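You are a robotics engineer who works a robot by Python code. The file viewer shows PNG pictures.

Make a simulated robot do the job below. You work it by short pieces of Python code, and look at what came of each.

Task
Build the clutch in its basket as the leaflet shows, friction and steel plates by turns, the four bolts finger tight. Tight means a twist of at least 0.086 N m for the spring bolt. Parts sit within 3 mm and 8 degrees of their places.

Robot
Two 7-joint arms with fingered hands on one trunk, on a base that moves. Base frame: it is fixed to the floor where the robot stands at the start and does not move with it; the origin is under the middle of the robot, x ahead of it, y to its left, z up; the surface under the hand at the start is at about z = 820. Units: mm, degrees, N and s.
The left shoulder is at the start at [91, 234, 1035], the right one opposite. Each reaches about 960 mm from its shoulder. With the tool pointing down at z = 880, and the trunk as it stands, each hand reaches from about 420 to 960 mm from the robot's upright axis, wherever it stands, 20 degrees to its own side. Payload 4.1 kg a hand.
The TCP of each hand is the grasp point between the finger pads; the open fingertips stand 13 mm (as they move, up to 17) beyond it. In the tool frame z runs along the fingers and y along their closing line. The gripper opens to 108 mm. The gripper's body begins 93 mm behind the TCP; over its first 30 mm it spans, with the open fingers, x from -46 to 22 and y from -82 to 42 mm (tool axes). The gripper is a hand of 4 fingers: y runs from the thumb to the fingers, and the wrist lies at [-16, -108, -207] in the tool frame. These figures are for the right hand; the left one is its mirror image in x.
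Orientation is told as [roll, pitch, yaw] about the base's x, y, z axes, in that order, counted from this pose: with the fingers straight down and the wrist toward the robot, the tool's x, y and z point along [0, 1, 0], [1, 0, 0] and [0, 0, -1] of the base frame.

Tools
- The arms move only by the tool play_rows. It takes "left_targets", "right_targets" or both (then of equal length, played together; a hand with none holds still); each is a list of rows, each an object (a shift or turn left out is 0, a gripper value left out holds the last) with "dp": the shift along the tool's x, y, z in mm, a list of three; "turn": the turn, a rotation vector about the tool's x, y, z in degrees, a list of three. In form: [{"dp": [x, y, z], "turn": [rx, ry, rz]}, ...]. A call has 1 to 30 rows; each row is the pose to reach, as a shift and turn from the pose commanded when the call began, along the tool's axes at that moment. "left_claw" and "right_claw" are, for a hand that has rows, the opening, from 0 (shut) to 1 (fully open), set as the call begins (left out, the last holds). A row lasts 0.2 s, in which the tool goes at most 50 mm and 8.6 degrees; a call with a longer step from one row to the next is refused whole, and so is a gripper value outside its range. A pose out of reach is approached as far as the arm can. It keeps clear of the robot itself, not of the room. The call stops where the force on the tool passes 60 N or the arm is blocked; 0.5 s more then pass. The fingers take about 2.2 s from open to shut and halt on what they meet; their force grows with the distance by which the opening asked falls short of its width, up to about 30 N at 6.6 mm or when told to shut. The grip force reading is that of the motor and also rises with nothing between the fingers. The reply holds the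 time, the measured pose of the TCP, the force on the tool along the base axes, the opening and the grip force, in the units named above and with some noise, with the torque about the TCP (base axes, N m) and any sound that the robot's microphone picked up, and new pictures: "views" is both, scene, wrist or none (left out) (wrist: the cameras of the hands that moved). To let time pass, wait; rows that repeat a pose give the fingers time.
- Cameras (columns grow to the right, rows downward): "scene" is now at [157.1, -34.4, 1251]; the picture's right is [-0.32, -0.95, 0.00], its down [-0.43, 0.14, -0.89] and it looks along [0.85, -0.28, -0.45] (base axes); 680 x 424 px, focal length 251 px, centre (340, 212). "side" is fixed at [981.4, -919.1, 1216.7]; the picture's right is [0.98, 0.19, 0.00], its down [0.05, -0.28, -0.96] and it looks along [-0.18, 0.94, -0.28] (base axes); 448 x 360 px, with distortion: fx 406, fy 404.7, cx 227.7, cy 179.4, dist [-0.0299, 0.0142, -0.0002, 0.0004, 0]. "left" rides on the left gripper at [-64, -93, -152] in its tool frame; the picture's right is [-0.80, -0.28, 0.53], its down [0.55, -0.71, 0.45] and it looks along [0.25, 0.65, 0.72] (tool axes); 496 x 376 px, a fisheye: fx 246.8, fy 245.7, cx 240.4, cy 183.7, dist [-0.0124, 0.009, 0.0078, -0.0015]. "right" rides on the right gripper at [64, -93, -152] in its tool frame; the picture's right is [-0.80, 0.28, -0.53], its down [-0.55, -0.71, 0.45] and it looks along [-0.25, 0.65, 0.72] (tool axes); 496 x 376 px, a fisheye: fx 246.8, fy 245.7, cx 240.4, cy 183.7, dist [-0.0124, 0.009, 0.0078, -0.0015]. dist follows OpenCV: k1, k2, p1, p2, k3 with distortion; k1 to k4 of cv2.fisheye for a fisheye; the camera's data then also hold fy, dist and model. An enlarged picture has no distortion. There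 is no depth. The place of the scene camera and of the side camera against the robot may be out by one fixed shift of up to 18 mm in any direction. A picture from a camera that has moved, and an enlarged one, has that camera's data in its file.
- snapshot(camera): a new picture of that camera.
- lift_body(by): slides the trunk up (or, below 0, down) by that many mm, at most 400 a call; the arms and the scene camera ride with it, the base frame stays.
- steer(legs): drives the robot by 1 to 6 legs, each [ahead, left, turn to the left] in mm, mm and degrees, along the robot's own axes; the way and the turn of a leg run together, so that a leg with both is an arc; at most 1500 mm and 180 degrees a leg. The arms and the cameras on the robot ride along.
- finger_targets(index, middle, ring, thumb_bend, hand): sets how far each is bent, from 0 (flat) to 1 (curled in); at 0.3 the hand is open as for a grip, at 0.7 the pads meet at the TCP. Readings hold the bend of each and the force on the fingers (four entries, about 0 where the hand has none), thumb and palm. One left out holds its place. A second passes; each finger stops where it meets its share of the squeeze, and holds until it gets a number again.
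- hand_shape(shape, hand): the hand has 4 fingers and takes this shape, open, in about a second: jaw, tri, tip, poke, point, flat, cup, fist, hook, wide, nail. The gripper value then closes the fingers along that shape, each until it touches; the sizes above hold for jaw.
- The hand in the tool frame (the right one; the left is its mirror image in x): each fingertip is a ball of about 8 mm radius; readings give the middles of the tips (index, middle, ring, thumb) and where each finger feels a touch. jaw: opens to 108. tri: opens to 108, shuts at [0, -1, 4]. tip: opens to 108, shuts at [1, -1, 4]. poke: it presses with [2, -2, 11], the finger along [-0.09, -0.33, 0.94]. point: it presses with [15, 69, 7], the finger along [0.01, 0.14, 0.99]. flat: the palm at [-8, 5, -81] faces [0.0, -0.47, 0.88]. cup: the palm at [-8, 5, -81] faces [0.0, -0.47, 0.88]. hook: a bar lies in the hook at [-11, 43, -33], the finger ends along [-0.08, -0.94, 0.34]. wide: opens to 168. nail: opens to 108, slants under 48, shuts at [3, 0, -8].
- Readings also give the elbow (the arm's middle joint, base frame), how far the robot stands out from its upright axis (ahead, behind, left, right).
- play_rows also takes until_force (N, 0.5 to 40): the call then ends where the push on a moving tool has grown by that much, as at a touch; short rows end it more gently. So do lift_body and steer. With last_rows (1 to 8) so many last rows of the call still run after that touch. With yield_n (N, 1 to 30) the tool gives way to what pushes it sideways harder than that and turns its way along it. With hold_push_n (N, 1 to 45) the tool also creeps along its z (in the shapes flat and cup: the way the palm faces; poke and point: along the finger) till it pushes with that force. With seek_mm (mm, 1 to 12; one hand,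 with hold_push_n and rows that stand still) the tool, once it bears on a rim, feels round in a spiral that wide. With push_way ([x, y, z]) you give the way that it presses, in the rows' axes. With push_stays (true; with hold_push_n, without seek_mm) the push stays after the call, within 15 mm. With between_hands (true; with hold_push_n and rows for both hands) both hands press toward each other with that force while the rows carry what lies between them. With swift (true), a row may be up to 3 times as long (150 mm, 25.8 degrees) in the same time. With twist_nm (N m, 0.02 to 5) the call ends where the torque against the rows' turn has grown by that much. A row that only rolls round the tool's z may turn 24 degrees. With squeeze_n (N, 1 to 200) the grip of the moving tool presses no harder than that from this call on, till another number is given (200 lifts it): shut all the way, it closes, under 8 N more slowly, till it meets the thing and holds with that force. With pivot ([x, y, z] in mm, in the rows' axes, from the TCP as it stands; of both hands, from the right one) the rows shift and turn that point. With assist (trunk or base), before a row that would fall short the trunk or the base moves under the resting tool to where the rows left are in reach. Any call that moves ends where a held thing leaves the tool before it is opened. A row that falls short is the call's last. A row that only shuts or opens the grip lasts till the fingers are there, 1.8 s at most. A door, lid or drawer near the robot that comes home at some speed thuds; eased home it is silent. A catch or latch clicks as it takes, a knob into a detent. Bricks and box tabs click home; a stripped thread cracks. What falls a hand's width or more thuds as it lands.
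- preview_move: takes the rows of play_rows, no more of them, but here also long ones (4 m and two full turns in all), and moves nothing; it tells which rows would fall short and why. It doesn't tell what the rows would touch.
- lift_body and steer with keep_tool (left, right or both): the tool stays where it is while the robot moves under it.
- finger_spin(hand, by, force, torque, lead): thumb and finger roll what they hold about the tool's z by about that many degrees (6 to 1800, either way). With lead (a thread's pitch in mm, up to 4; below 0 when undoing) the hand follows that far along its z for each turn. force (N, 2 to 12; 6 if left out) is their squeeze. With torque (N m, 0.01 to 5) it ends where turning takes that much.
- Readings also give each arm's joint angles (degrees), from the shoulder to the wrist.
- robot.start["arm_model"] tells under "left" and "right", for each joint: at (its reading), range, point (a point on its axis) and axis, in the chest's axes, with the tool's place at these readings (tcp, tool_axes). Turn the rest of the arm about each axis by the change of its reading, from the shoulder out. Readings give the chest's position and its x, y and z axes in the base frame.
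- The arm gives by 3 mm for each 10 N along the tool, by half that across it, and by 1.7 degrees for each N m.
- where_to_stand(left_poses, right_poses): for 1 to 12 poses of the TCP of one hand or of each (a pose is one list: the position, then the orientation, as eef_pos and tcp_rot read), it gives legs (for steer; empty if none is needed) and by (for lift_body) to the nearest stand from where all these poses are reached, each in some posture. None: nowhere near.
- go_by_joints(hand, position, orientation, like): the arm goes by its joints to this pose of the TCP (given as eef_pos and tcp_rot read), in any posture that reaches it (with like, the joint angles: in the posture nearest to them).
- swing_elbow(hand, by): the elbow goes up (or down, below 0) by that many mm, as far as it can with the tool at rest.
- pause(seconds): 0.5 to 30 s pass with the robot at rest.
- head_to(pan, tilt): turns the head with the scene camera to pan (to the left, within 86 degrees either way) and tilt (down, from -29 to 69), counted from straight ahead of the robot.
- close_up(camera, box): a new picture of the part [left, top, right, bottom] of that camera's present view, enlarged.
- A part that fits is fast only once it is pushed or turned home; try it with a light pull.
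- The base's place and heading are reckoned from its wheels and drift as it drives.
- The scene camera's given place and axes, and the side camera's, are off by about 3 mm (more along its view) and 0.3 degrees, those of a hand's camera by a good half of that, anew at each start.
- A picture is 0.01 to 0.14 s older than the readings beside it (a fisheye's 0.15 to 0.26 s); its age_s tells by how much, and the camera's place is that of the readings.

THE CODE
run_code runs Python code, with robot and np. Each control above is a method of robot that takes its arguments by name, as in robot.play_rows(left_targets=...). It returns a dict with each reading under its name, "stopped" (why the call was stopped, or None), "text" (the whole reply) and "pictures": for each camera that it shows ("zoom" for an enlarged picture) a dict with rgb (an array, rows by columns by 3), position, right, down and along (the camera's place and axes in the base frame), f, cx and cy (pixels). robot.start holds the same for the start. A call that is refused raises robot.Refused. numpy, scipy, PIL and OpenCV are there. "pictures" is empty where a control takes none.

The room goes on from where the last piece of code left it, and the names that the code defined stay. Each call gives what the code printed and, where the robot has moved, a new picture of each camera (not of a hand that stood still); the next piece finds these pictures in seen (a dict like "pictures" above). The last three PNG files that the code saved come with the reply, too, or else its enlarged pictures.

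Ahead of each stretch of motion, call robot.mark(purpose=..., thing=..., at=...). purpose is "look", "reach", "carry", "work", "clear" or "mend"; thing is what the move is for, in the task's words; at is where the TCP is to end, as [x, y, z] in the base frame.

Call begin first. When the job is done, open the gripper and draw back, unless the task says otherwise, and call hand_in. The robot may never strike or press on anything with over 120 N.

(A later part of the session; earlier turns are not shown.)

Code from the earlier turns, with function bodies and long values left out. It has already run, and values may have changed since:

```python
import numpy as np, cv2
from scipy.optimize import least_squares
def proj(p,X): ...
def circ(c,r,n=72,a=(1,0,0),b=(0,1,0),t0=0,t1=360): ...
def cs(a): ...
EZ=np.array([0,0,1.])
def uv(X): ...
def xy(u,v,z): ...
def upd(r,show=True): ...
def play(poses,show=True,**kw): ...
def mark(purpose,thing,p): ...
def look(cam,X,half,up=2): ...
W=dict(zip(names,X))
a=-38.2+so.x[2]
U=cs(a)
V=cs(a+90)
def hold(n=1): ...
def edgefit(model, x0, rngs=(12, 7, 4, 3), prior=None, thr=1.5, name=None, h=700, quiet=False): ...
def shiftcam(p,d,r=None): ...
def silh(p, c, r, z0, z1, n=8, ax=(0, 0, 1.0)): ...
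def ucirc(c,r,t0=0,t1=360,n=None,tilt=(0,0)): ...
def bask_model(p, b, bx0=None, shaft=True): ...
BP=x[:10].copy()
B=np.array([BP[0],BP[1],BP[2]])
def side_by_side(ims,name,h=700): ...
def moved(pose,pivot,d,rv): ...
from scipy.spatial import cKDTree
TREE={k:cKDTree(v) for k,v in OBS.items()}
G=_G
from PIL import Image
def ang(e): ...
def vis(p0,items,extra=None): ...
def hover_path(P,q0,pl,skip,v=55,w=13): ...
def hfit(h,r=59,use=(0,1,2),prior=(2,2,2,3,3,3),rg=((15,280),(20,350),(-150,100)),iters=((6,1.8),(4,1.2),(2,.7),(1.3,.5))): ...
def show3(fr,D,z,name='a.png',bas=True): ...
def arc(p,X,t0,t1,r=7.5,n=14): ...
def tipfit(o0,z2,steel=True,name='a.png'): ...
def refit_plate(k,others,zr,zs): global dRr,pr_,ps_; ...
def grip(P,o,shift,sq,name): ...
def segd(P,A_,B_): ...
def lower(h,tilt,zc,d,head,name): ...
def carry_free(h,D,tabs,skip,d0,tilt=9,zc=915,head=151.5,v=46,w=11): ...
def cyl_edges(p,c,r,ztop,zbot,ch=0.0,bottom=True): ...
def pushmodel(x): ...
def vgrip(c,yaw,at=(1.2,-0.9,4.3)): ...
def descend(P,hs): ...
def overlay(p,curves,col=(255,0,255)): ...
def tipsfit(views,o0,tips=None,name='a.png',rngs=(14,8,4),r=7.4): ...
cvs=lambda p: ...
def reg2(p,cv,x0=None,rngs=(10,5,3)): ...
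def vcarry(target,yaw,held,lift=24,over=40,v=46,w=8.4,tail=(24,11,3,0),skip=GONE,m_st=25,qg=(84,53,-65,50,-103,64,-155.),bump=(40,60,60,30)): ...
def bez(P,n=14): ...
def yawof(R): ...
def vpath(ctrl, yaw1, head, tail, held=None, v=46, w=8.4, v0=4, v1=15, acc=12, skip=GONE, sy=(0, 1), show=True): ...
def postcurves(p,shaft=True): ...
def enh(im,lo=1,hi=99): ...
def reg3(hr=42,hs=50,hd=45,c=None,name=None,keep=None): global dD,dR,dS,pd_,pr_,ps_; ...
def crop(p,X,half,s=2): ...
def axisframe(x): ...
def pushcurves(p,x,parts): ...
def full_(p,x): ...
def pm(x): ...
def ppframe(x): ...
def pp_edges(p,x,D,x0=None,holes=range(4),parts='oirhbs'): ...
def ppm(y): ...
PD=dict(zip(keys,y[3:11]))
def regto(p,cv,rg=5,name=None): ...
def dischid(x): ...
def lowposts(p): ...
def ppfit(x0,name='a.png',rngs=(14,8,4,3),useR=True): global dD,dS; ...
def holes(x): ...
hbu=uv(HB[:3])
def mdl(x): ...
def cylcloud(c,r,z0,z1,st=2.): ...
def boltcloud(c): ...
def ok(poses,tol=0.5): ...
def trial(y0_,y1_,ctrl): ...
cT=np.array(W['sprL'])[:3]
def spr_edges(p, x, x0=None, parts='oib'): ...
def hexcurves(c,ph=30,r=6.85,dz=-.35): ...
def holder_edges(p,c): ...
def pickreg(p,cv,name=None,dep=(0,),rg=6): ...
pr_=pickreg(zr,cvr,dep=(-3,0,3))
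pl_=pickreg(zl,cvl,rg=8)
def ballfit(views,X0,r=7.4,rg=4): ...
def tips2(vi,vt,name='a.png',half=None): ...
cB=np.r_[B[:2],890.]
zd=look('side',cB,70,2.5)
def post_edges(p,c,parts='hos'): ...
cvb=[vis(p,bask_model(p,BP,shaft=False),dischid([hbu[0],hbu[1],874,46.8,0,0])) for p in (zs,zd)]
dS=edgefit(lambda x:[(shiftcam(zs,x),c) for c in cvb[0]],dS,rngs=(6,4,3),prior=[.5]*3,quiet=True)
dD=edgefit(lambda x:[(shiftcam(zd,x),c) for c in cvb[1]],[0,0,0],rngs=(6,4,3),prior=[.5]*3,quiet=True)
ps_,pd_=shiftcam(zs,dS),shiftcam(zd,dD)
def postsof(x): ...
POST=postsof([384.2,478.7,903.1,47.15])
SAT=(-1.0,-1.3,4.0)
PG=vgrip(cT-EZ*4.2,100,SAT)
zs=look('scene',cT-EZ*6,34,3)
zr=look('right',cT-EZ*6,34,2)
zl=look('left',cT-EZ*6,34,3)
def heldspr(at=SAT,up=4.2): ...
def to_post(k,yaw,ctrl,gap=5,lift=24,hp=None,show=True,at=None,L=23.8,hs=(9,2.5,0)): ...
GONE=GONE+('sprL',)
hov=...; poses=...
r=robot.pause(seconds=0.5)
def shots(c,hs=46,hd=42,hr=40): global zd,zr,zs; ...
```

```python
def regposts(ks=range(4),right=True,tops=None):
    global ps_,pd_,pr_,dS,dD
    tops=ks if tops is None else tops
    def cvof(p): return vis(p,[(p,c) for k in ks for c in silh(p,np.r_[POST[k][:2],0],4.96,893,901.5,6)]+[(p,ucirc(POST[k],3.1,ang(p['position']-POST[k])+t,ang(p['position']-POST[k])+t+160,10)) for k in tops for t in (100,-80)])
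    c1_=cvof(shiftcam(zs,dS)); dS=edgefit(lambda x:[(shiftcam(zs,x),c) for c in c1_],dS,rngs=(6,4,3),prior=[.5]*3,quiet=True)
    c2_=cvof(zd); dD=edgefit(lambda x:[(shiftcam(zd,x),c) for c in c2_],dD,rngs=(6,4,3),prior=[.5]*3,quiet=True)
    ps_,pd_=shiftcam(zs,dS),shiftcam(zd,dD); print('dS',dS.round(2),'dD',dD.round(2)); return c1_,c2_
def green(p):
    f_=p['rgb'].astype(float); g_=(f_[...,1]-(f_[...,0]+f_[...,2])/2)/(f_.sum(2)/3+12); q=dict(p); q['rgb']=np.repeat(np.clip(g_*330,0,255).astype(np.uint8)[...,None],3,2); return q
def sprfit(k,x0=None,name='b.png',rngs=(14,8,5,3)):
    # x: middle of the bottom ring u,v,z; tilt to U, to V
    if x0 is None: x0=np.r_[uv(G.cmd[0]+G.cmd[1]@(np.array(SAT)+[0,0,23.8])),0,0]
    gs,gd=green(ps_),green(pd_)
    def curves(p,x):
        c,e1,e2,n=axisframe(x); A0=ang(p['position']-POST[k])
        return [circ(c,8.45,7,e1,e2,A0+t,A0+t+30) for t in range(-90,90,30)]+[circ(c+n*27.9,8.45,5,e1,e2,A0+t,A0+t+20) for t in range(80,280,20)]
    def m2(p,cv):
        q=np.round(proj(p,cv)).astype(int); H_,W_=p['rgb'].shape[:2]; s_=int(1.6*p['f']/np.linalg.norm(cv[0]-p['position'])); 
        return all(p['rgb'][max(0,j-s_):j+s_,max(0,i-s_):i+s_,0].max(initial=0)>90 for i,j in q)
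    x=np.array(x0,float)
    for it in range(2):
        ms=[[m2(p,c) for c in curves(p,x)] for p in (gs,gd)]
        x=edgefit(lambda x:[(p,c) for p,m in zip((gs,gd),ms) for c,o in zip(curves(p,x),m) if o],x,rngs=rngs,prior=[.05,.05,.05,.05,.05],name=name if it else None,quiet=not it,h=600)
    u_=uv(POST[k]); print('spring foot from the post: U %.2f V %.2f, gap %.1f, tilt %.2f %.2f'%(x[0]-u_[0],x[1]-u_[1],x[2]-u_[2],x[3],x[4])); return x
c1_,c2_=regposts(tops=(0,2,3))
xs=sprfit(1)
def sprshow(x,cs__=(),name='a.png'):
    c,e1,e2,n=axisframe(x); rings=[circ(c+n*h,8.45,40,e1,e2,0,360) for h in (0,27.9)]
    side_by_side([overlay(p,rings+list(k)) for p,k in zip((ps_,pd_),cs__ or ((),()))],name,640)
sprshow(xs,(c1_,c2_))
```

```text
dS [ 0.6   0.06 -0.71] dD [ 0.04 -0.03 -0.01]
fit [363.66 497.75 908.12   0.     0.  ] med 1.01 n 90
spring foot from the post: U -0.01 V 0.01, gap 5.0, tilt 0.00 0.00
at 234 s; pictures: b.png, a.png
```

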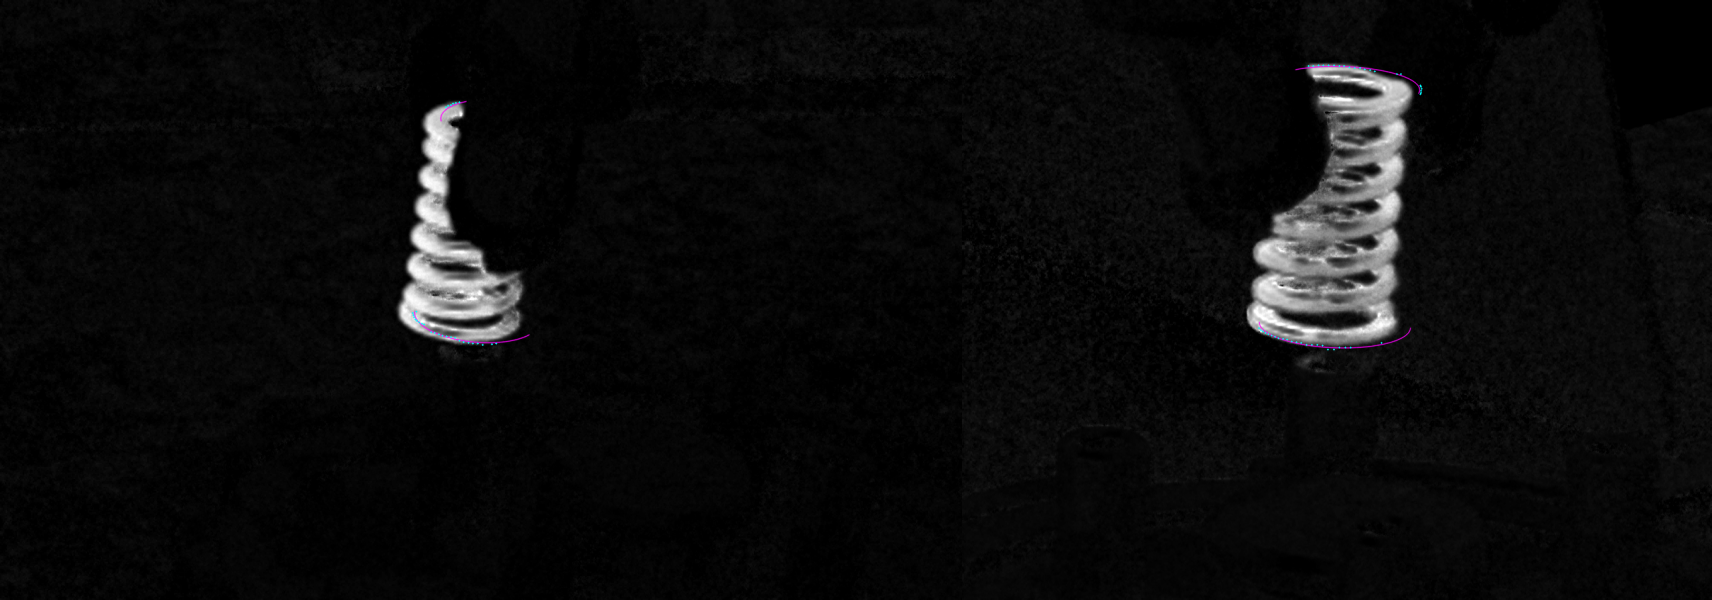

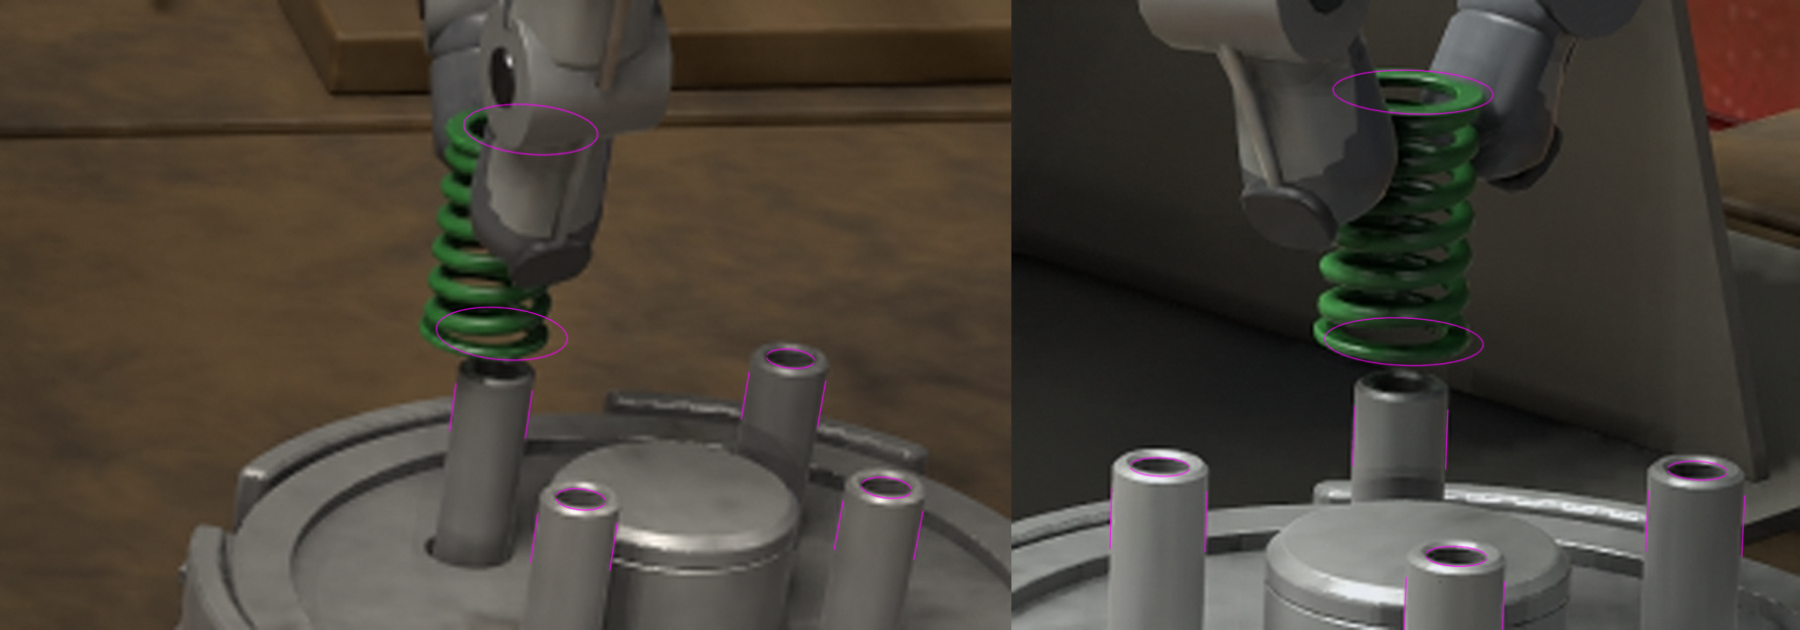

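```python
def sprfit(k,x0=None,name='b.png',rngs=(26,14,8,5,3),rs=8.3):
    if x0 is None: x0=np.r_[uv(G.cmd[0]+G.cmd[1]@(np.array(SAT)+[0,0,23.8])),0,0]
    gs,gd=green(ps_),green(pd_); masks=[cv2.morphologyEx((g['rgb'][...,0]>90).astype(np.uint8),cv2.MORPH_OPEN,np.ones((3,3),np.uint8)) for g in (gs,gd)]
    # outermost green points in a fan of directions, against the same for the model cylinder
    data=[]
    for p,m,dirs in zip((ps_,pd_),masks,(np.r_[10:171:10,180,190,205,220],np.r_[10:171:10,0,-10,-25,-45,-65,-90])):
        c,e1,e2,n=axisframe(x0); q=proj(p,np.array([c,c+n*28])); dn=(q[0]-q[1])/np.linalg.norm(q[0]-q[1]); rt=np.array([dn[1],-dn[0]]); s_=p['f']/np.linalg.norm(c-p['position'])
        J,I=np.nonzero(m); Q=np.c_[I,J].astype(float); u_=(Q-q[0])@rt/s_; v_=(Q-q[0])@dn/s_; Q=Q[(abs(u_)<13)&(v_<7.5)&(v_>-36)]
        D=np.array([np.cos(np.radians(t))*rt+np.sin(np.radians(t))*dn for t in dirs]); data.append((p,D,np.sort(Q@D.T,axis=0)[-3]+.5,s_))
    def res(x):
        c,e1,e2,n=axisframe(x); Xr=np.vstack([circ(c+n*h,x[5],72,e1,e2,0,360) for h in (0,27.9)])
        return np.concatenate([((proj(p,Xr)@D.T).max(0)-h)/s_ for p,D,h,s_ in data]+[[(x[5]-rs)*2]])
    o=least_squares(res,np.r_[x0[:5],rs],loss='soft_l1',f_scale=.15); x=o.x
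    u_=uv(POST[k]); print('spring foot from the post: U %.2f V %.2f, gap %.1f, tilt %.2f %.2f, r %.2f, rms %.2f'%(x[0]-u_[0],x[1]-u_[1],x[2]-u_[2],x[3],x[4],x[5],np.sqrt(np.mean(o.fun**2)))); return x[:5]
xs=sprfit(1); sprshow(xs,(c1_,c2_))
```

```text
spring foot from the post: U -2.55 V 0.44, gap 4.7, tilt 1.21 1.16, r 8.24, rms 0.12
at 234 s; pictures: a.png
```

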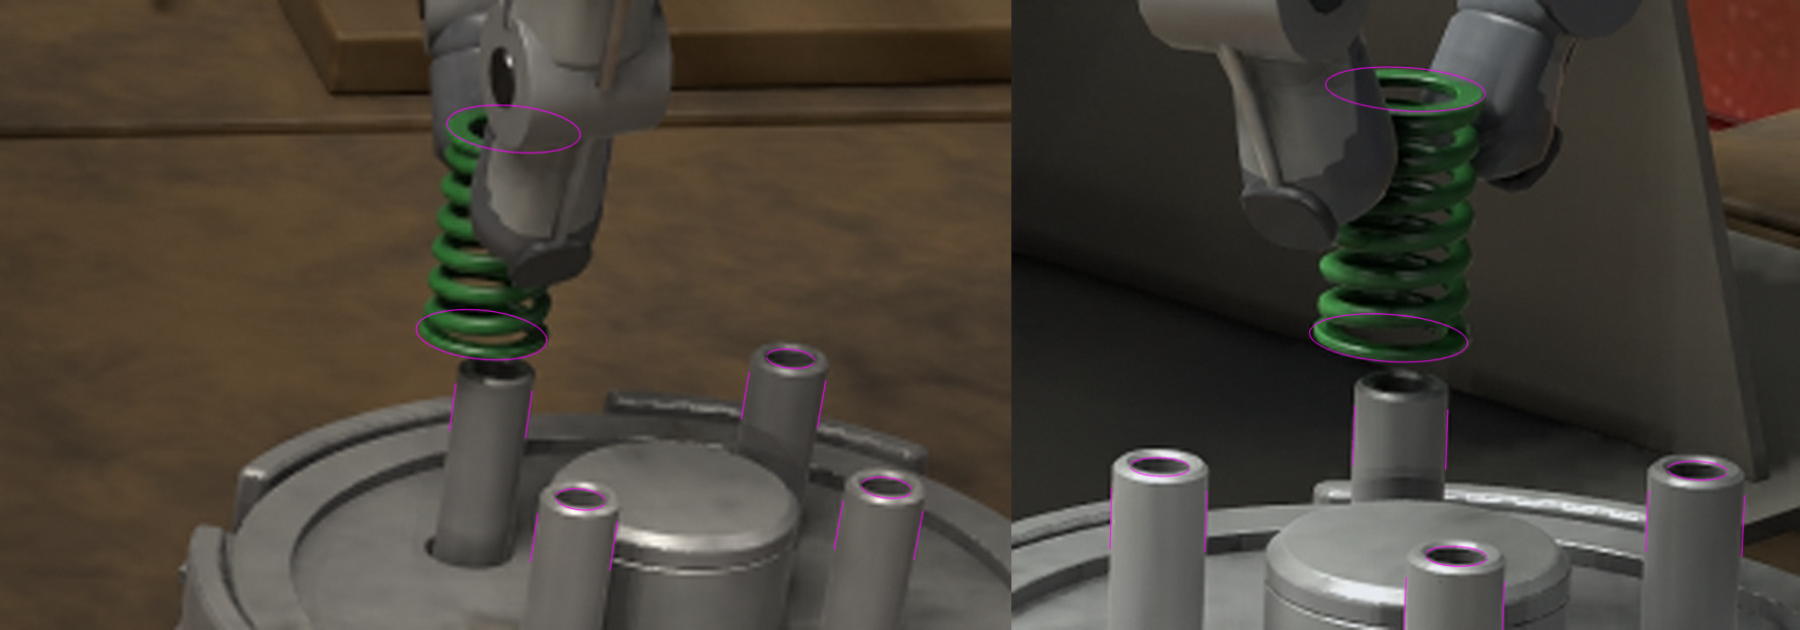

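```python
def insert_rows(x,k,depths,extra=(0,0),tiltgain=1.):
    foot=xy(*x[:3]); u_=uv(POST[k]); d_=(u_[0]-x[0]+extra[0])*U+(u_[1]-x[1]+extra[1])*V; rv_=tiltgain*(-x[3]*V+x[4]*U); gap=x[2]-u_[2]
    A_=moved(G.cmd,foot,d_,rv_)
    return [moved(G.cmd,foot,d_*.7-EZ*.8,rv_*.7)]+[(A_[0]-EZ*(gap+h),A_[1]) for h in depths]
rows=ok(insert_rows(xs,1,(-2.8,-.8,1.5,5,10,15,20,23.5,25.2),extra=(.25,0)))
r=play(rows,until_force=3)
print(uv(G.cmd[0]),uv(rows[-1][0]))
shots(POST[1]-EZ*8)
```

```text
!! off 2.4
t 237.2 stop stopped in row 10 (right hand): the force on the tool changed by as much as was asked; the commanded pose now lies on the row's line, as far along as the tool got | uv [363.8  498.58 908.1 ] rpy [-1.3  -1.   87.89] F [0.7, -0.4, 0.4] M [0.0, 0.01, 0.0] w 12.7 ff [8.7, 0.1, 0.0, 0.1, 9.3, 0.0]
   tips [[0.3, 13.8, 3.8], [-8.9, -1.5, -64.4], [-27.0, -4.3, -71.3], [-0.5, -13.8, 2.6]] q [89.1, 49.9, -74.6, 45.8, -100.3, 61.1, -155.6] elb [ 510.   80. 1097.] chest z 1018.5
   >> right_touch: [[1.2, 8.3, 3.8], -, -, [-1.1, -7.6, 3.9]] | right joints allow a turn about the tool's z of: [60.0, -10.0] | stopped in row 10 (right hand): the force on the tool changed by as much as was asked; the commanded pose now lies on the row's line, as far along as the tool got
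[363.8  498.58 908.1 ] [364.93 498.06 906.  ]
at 237 s; pictures: scene, right, side, a.png
```

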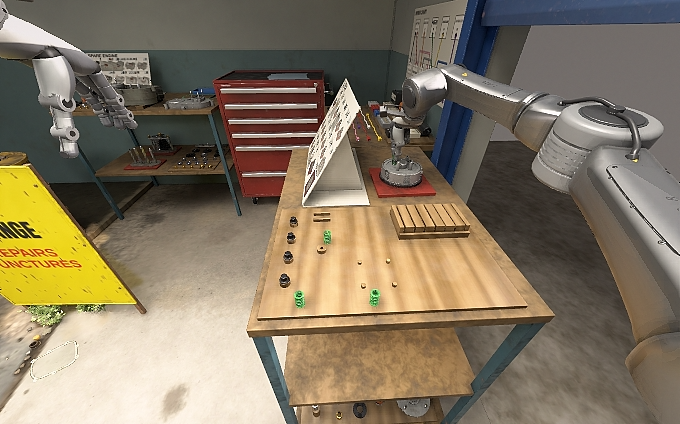

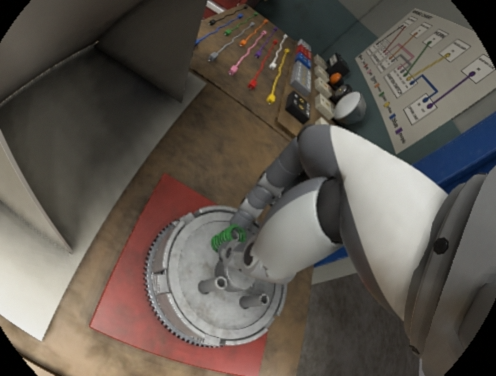

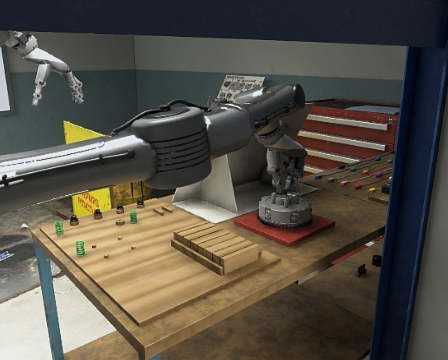

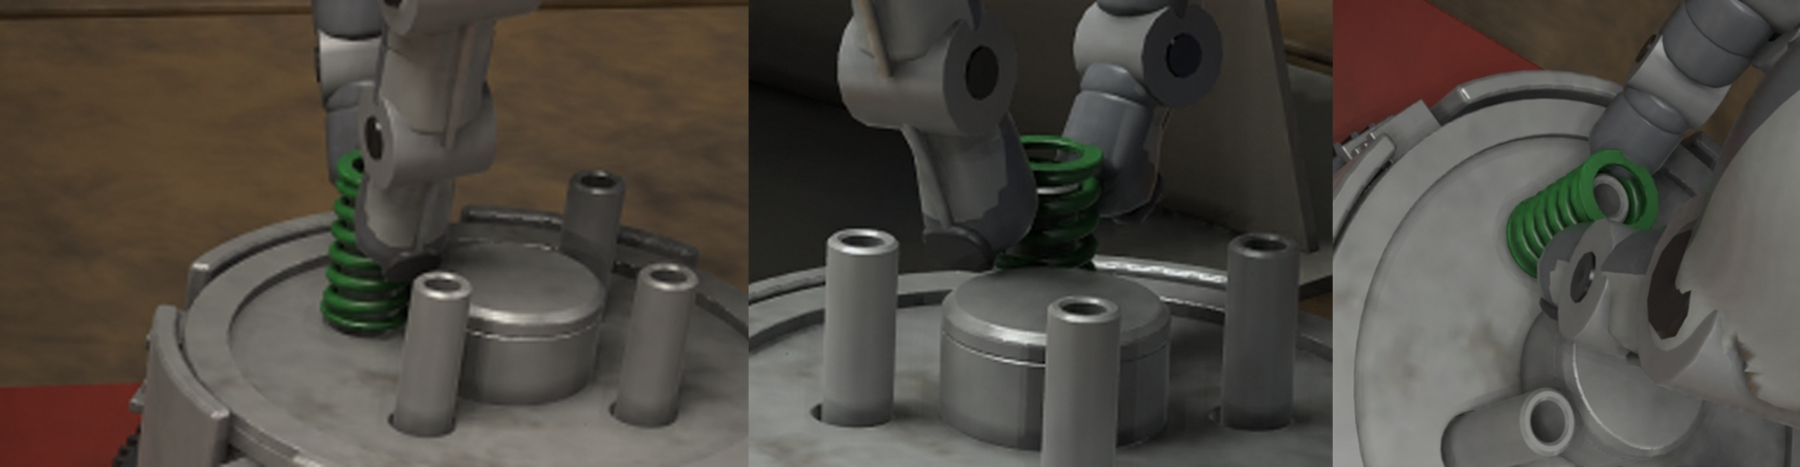

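```python
G.cmd=(np.r_[rows[-1][0][:2],908.9],rows[-1][1])
c1_,c2_=regposts(ks=(0,2,3))
u_=uv(POST[1]); ims_=[]
for p in (ps_,pd_):
    A0=ang(p['position']-POST[1]); cvs__=[ucirc(np.r_[POST[1][:2],z_],8.25,A0-90,A0+90,30) for z_ in (877.4,)]+[ucirc(np.r_[POST[1][:2],z_],8.25,A0+90,A0+270,30) for z_ in (905.3,)]
    ims_.append(overlay(p,cvs__))
side_by_side(ims_,'a.png',640)
zs2=look('scene',cB,72,2); zd2=look('side',cB,70,2.5); p1_,p2_=shiftcam(zs2,dS),shiftcam(zd2,dD)
x0_=[hbu[0],hbu[1],874,46.8,0,0]
def ppm_(x): 
    out=[]
    for p in (p1_,p2_):
        c,e1,e2,n=ppframe(np.r_[x[:3],0,x[3:5]]); A0=ang(p['position']-c)
        out+=[(p,circ(c+n*5.8,47.8,6,e1,e2,A0+t,A0+t+15)) for t in list(range(-130,130,15))]+[(p,circ(c+n*3.4,15.5,12,e1,e2,A0+(0 if p is p1_ else -75),A0+(70 if p is p1_ else -10)))]
    return out
xq_=edgefit(ppm_,[hbu[0],hbu[1],874,0,0],rngs=(8,5,3),name='b.png')
```

```text
dS [ 0.53  0.19 -0.64] dD [-0.14 -0.04 -0.01]
fit [383.92 477.68 874.54   0.12   0.19] med 0.56 n 213
at 237 s; pictures: a.png, b.png
```

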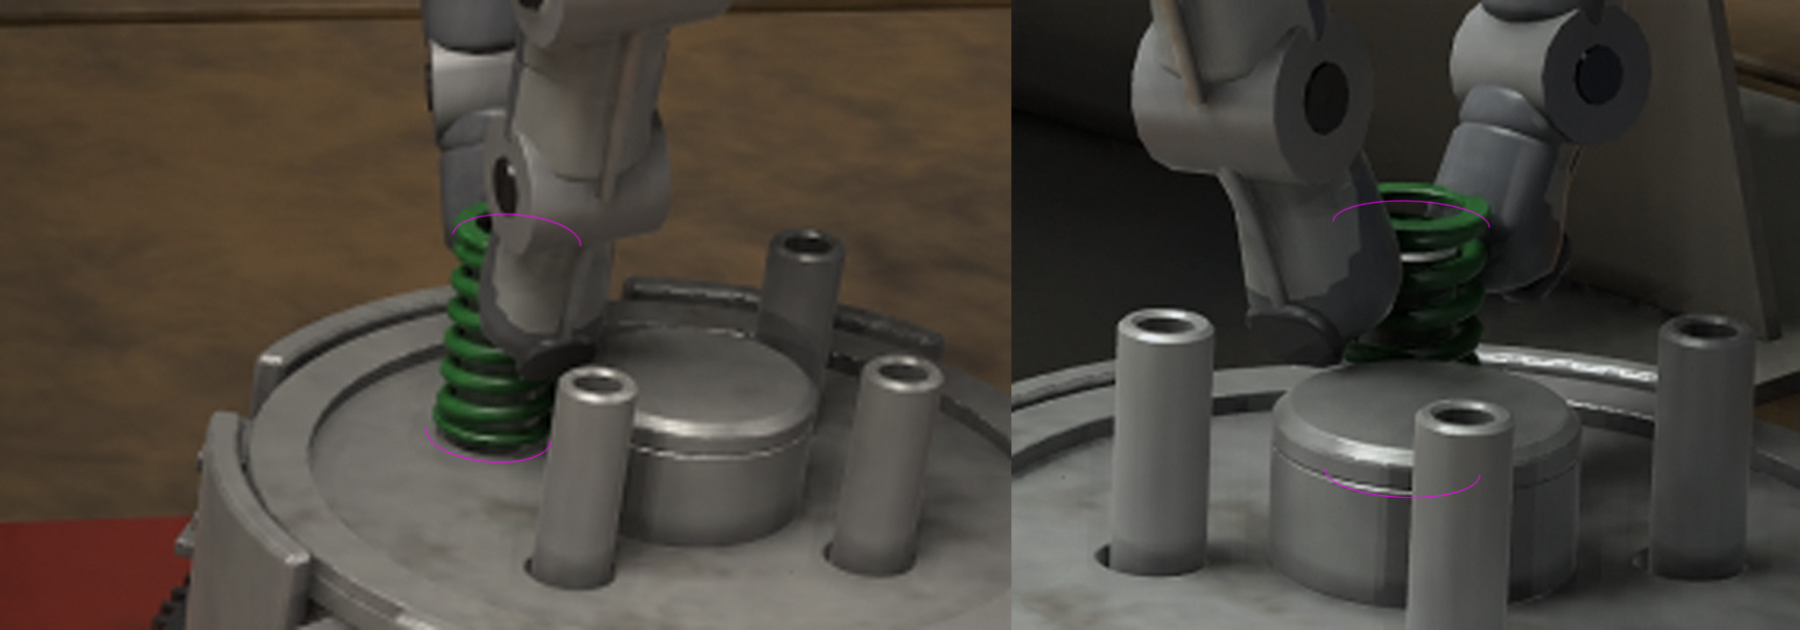

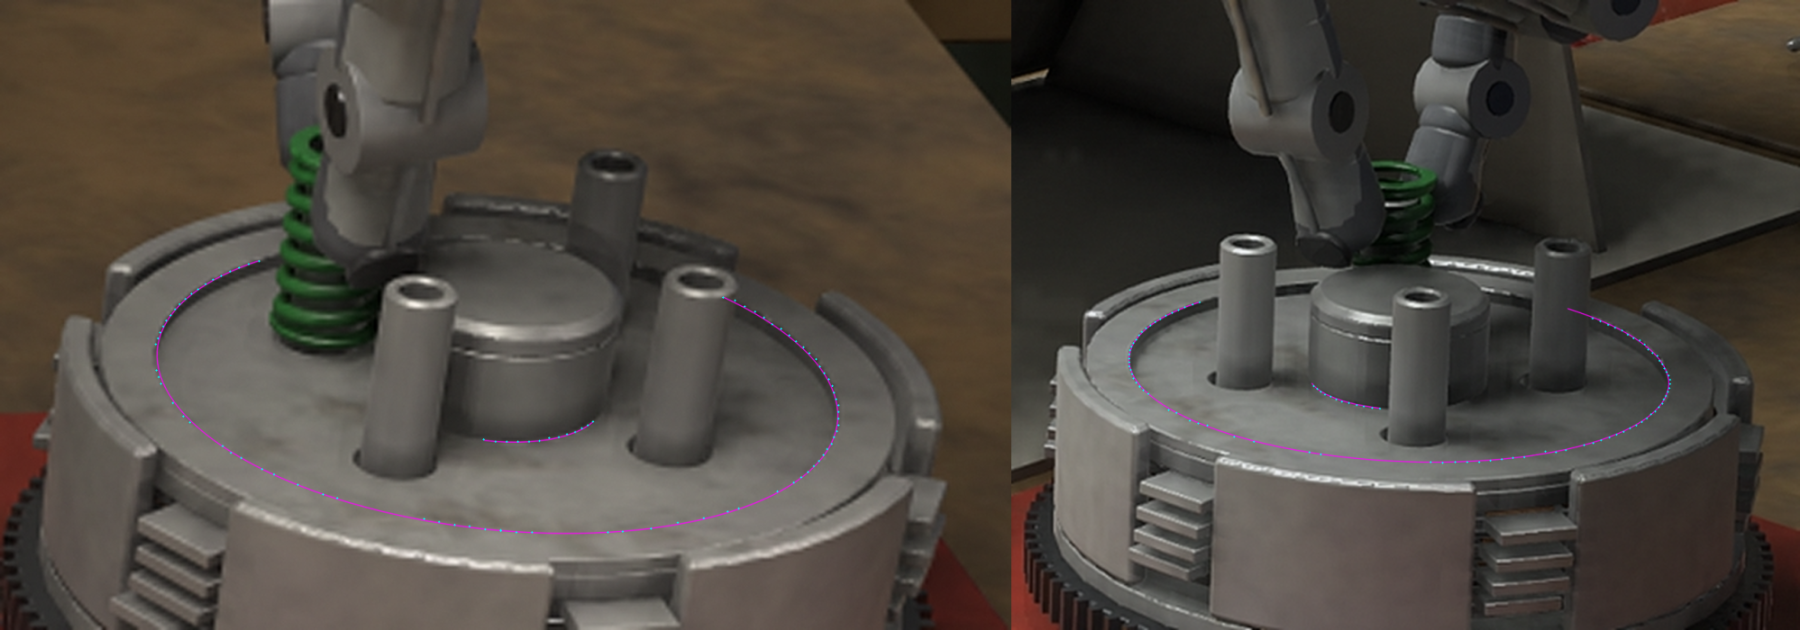

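```python
def setgone(*ks):
    global GONE
    GONE=GONE+ks; vpath.__defaults__=tuple(GONE if isinstance(d,tuple) and d and d[0]=='F1' else d for d in vpath.__defaults__)
def to_part(name,yaw,ctrl,dz=4.2,hover=14,lift=20,show=True):
    PG_=vgrip(np.array(W[name])[:3]-EZ*dz,yaw,SAT); q_=G.cmd[0]
    return vpath([q_+EZ*50]+ctrl+[PG_[0]+EZ*62,PG_[0]+EZ*(hover+11)],yaw,[(q_+EZ*lift,G.cmd[1])],descend(PG_,(hover+3,hover)),None,v0=6,show=show,sy=(.1,.9)),PG_
TREE['post1']=cKDTree(cylcloud(POST[1],8.3,878,906))
poses,PG=to_part('sprM',105,[xy(350,390,950),xy(260,250,925)])
ok(poses)
mark('clear','spring',G.cmd[0])
r=play(hold(2),right_claw=0.22)
mark('reach','spring',PG[0])
r=play(poses)
r=robot.pause(seconds=0.5); upd(r)
def pickshots(name,dz=3,half=40):
    global zs,zr,zl,cT
    cT=np.array(W[name])[:3]
    zs=look('scene',cT+EZ*dz,half,3); zr=look('right',cT+EZ*dz,half,2)
    try: zl=look('left',cT+EZ*dz,half,3)
    except Exception as e: zl=None; print('no left view',e)
    side_by_side([z_['rgb'] for z_ in (zs,zr,zl) if z_ is not None],'a.png',520)
pickshots('sprM')
Image.fromarray(look('side',cB,62,2.5)['rgb']).save('b.png')
```

```text
14 {'ha/leaflet': (33.8, 2.5), 'ha/door': (27.9, 7.5), 'ha/table': (30.8, 12.5), 'ha/basket': (23.1, 1.0), 'ha/sprM': (2.7, 12.5), 'ha/post1': (20.0, 1.0), 'ha/post2': (26.7, 1.5), 'ha/boss': (32.1, 1.0)} end q [  94.   53.  -77.  109. -112.   73. -108.] max err 0.0 elb z 1142.0
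[[365, 498, 920], [363, 491, 939], [355, 460, 945], [339, 421, 945], [319, 382, 942], [296, 345, 938], [270, 310, 933], [241, 277, 926], [210, 248, 919], [179, 223, 909], [155, 208, 898], [145, 203, 882], [145, 203, 874], [145, 203, 871]]
t 238.5 stop None | uv [363.82 499.72 907.2 ] rpy [-1.3  -1.   87.89] F [0.3, 0.3, 0.9] M [-0.03, 0.05, 0.0] w 23.7 ff [0.0, 0.1, 0.0, 0.1, 0.6, 0.0]
   tips [[0.4, 19.1, 4.2], [-8.9, -1.5, -64.4], [-27.0, -4.3, -71.3], [-1.0, -20.1, 3.1]] q [89.1, 49.9, -74.6, 45.6, -100.3, 61.0, -155.8] elb [ 510.   80. 1097.] chest z 1018.5
   >> right_mean force: [0.0, 0.35, 0.5] | right_touch: [-, -, -, [-5.2, -22.5, 11.9]] | right joints allow a turn about the tool's z of: [60.0, -10.0]
t 241.6 stop None | uv [143.9  203.48 868.8 ] rpy [ -0.1   -0.1  104.79] F [-0.5, 0.7, -0.2] M [0.0, -0.02, 0.0] w 24.8 ff [0.0, 0.0, 0.0, 0.1, 0.0, 0.0]
   tips [[0.9, 20.2, 5.5], [-8.5, -4.1, -50.7], [-27.4, -7.7, -59.2], [-0.8, -20.8, 2.9]] q [94.1, 52.3, -76.7, 109.8, -112.8, 73.6, -107.1] elb [ 516.   72. 1127.] chest z 1018.6
   >> right joints allow a turn about the tool's z of: [330.0, -40.0]
t 242.1 stop None | uv [143.82 203.42 868.9 ] rpy [  0.    -0.1  104.79] F [0.0, 0.5, 0.2] M [0.0, 0.01, 0.0] w 24.8 ff [0.0, 0.0, 0.0, 0.0, 0.0, 0.0]
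   tips [[0.9, 20.2, 5.5], [-8.5, -4.1, -50.7], [-27.4, -7.7, -59.2], [-0.8, -20.8, 2.9]] q [94.0, 52.3, -76.7, 109.8, -112.8, 73.6, -107.2] elb [ 516.   72. 1127.] chest z 1018.6
   >> right_mean force: [0.16, 0.14, -0.08]
at 242 s; pictures: scene, right, side, a.png, b.png
```

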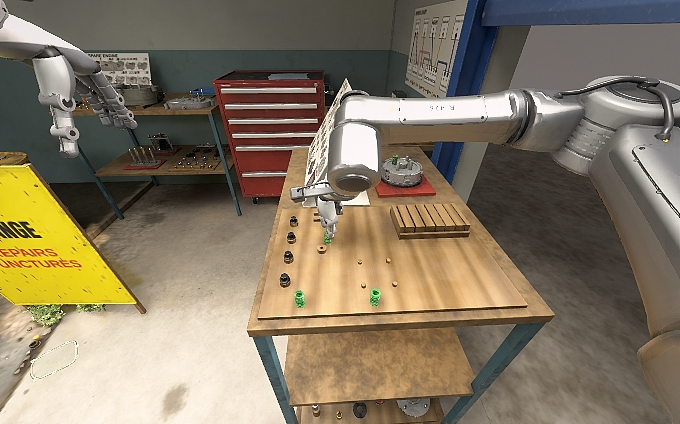

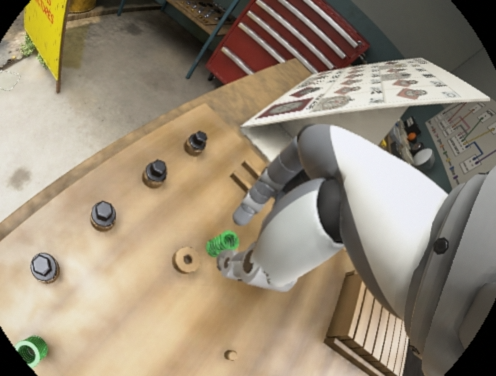

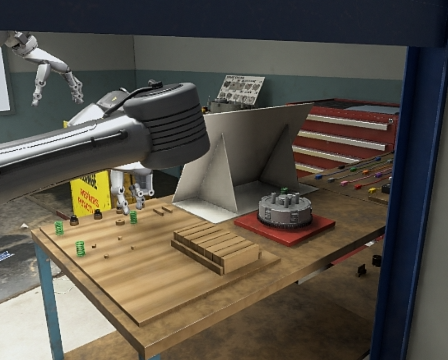

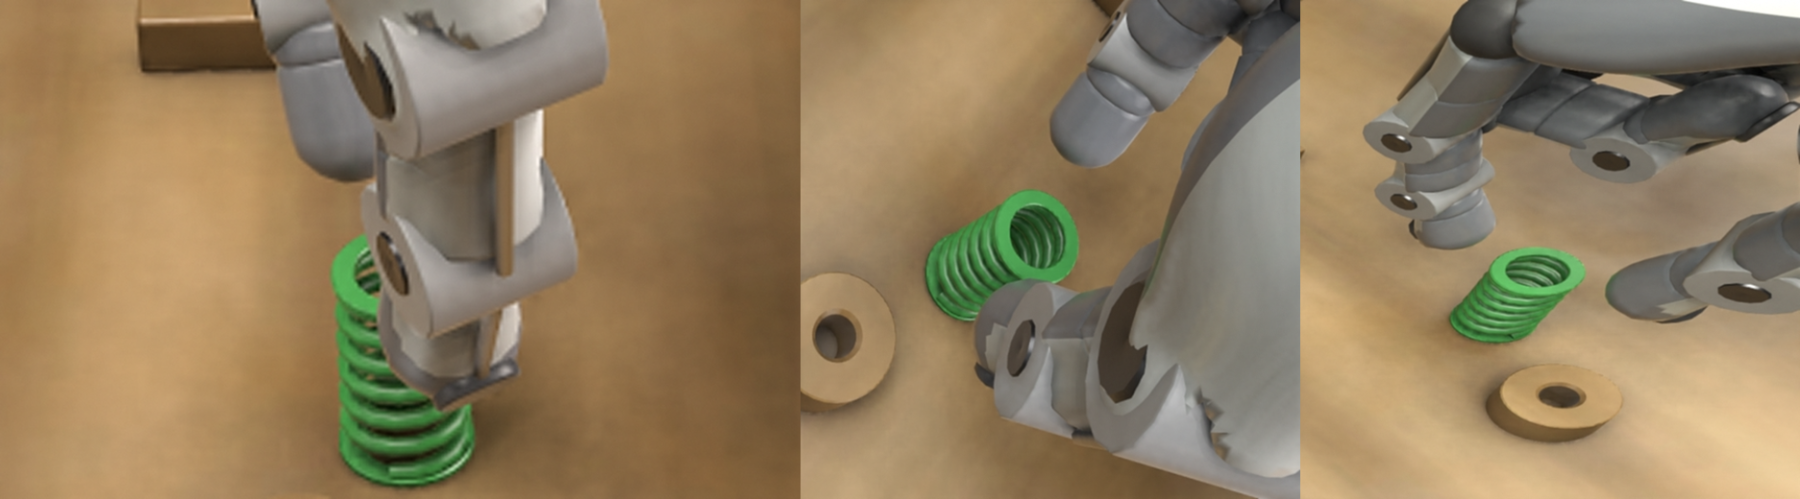

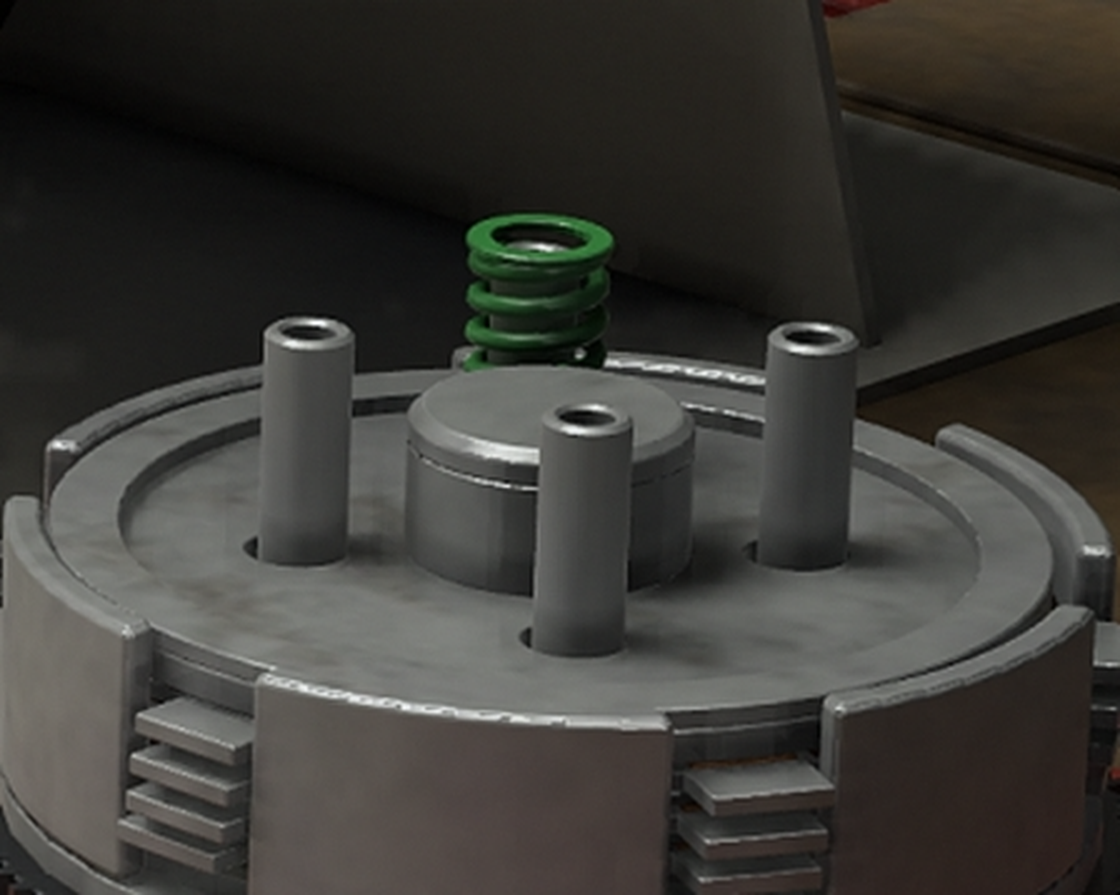

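```python
def pickfit(name,vi,vt,usel=True):
    global pr_,pl_,ps_
    xs0=np.r_[uv(cT),0,0]
    cvr=vis(zr,[(zr,c) for c in spr_edges(zr,xs0,parts='oib')]); cvr=spr_edges(zr,xs0,parts='oi')+spr_edges(zr,xs0,parts='b')[:3]
    pr_=pickreg(zr,cvr,dep=(-3,0,3)); cs1=spr_edges(zs,xs0,parts='b')+spr_edges(zs,xs0,parts='oi'); ps_=pickreg(zs,cs1,rg=2.5)
    ims_=[overlay(pr_,cvr),overlay(ps_,cs1)]; d_={'r':pr_,'s':ps_}
    if usel and zl is not None: cvl=spr_edges(zl,xs0,parts='oib'); pl_=pickreg(zl,cvl,rg=8); ims_.append(overlay(pl_,cvl)); d_['l']=pl_
    side_by_side(ims_,'b.png',520)
    return tips2([(d_[k],t0,t1) for k,t0,t1 in vi],[(d_[k],t0,t1) for k,t0,t1 in vt],half=G.r['right_grip_width']/2+7.3)
Xi,Xt,m_=pickfit('sprM',[('r',50,200),('l',10,130),('s',85,180)],[('r',190,280),('l',110,240),('s',115,190)])
```

```text
gsearch [1.   1.25 0.   0.  ] next [ 0.77  1.75 -1.   -3.  ]
reg [ 0.56 -0.31  1.34] in cam axes [ 1.2  -0.2  -0.85]
gsearch [ 0.53  0.   -0.25  0.  ] next [0.34 1.   0.75 0.  ]
reg [-0.23 -0.18  0.4 ] in cam axes [-0.06 -0.15 -0.47]
gsearch [ 0.99  2.5  -0.5   0.  ] next [ 0.68  1.25 -0.75  0.  ]
reg [ 1.47 -1.32 -0.59] in cam axes [ 1.97 -0.56 -0.27]
ball miss [np.float64(0.2), np.float64(0.08), np.float64(0.13)] tool [-0.41 19.09  6.5 ]
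ball miss [np.float64(0.95), np.float64(0.03), np.float64(0.93)] tool [ -1.68 -20.58   5.74]
middle in commanded tool axes [-1.05 -0.74  6.12]
at 242 s; pictures: b.png, a.png
```

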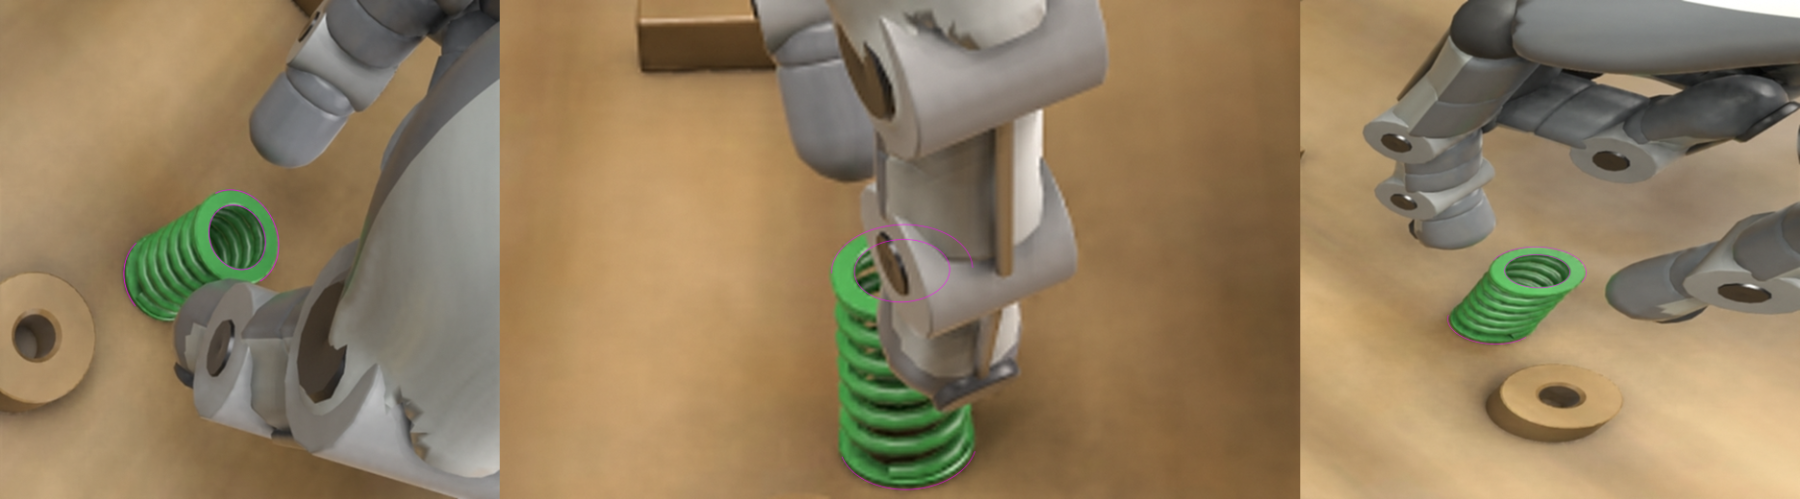

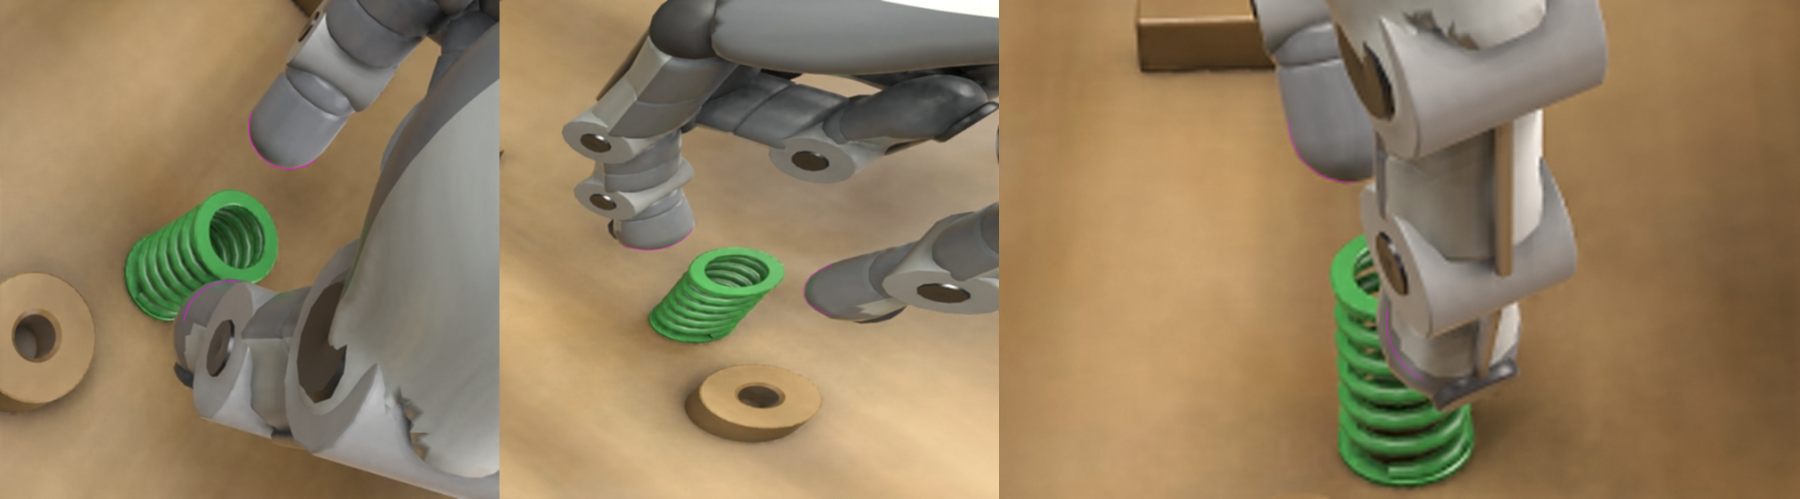

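```python
G.cmd=(G.cmd[0]-EZ*1.3,G.cmd[1]); m_=m_-np.array([0,0,1.3])
def grip_part(at,yaw,dz,sq,hs=(7,2,0)):
    PG_=vgrip(cT-EZ*dz,yaw,at); play(ok(descend(PG_,hs)),show=False); return play([PG_]*3,right_claw=0,squeeze_n=sq)
r=grip_part((-0.6,-0.75,m_[2]),105,3.5,10)
pickshots('sprM',-6,34)
setgone('sprM')
BOFF=2.4*U-0.3*V
def to_post(k,yaw,ctrl,gap=5,lift=24,hp=None,show=True,L=24.4,hs=(9,2.5,0),at=None):
    hov_=vgrip(POST[k]+BOFF+EZ*(gap+L),yaw,SAT if at is None else at); q_=G.cmd[0]
    ps__=vpath([q_+EZ*(lift+25)]+ctrl+[hov_[0]+EZ*34,hov_[0]+EZ*19],yaw,[(q_+EZ*lift,G.cmd[1])],descend(hov_,hs),heldspr() if hp is None else hp,v0=5,show=show,sy=(.1,.9))
    return ps__,hov_
poses,hov=to_post(0,90,[xy(290,250,930),xy(380,400,960)])
```

```text
t 245.2 stop None | uv [143.7  203.57 858.2 ] rpy [  0.    -0.1  104.79] F [0.6, 0.1, -0.3] M [0.03, 0.01, -0.04] w 12.0 ff [9.2, 0.0, 0.0, 0.1, 9.2, 0.0]
   tips [[1.0, 11.7, 4.2], [-8.7, -3.3, -61.0], [-27.4, -6.5, -68.0], [0.3, -16.4, 2.6]] q [93.1, 52.0, -77.2, 110.1, -114.1, 73.2, -106.4] elb [ 512.   73. 1121.] chest z 1018.6
   >> right_mean force: [0.09, 0.06, 0.03] | right_touch: [[1.1, 5.6, 4.7], -, -, [0.0, -10.1, 2.8]] | right joints allow a turn about the tool's z of: [330.0, -40.0]
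16 {'ha/door': (25.0, 5.0), 'ha/basket': (22.6, 14.5), 'ha/post0': (22.6, 14.5), 'ha/post1': (34.9, 14.5), 'ha/post3': (32.0, 14.5), 'ha/boss': (31.7, 14.5), 'he/table': (28.9, 1.0), 'he/basket': (5.7, 14.5), 'he/post0': (5.7, 14.5), 'he/post1': (24.0, 14.5), 'he/post2': (29.0, 9.5), 'he/post3': (25.8, 14.5), 'he/boss': (15.2, 14.5)} end q [  89.   51.  -73.   39.  -94.   62. -168.] max err 0.0 elb z 1140.0
[[146, 202, 869], [149, 203, 888], [173, 215, 901], [206, 235, 912], [239, 260, 922], [270, 288, 930], [298, 318, 938], [325, 351, 945], [349, 385, 951], [371, 422, 957], [388, 457, 960], [399, 484, 961], [405, 500, 956], [405, 500, 946], [405, 500, 939], [405, 500, 936]]
at 245 s; pictures: scene, right, side, a.png
```

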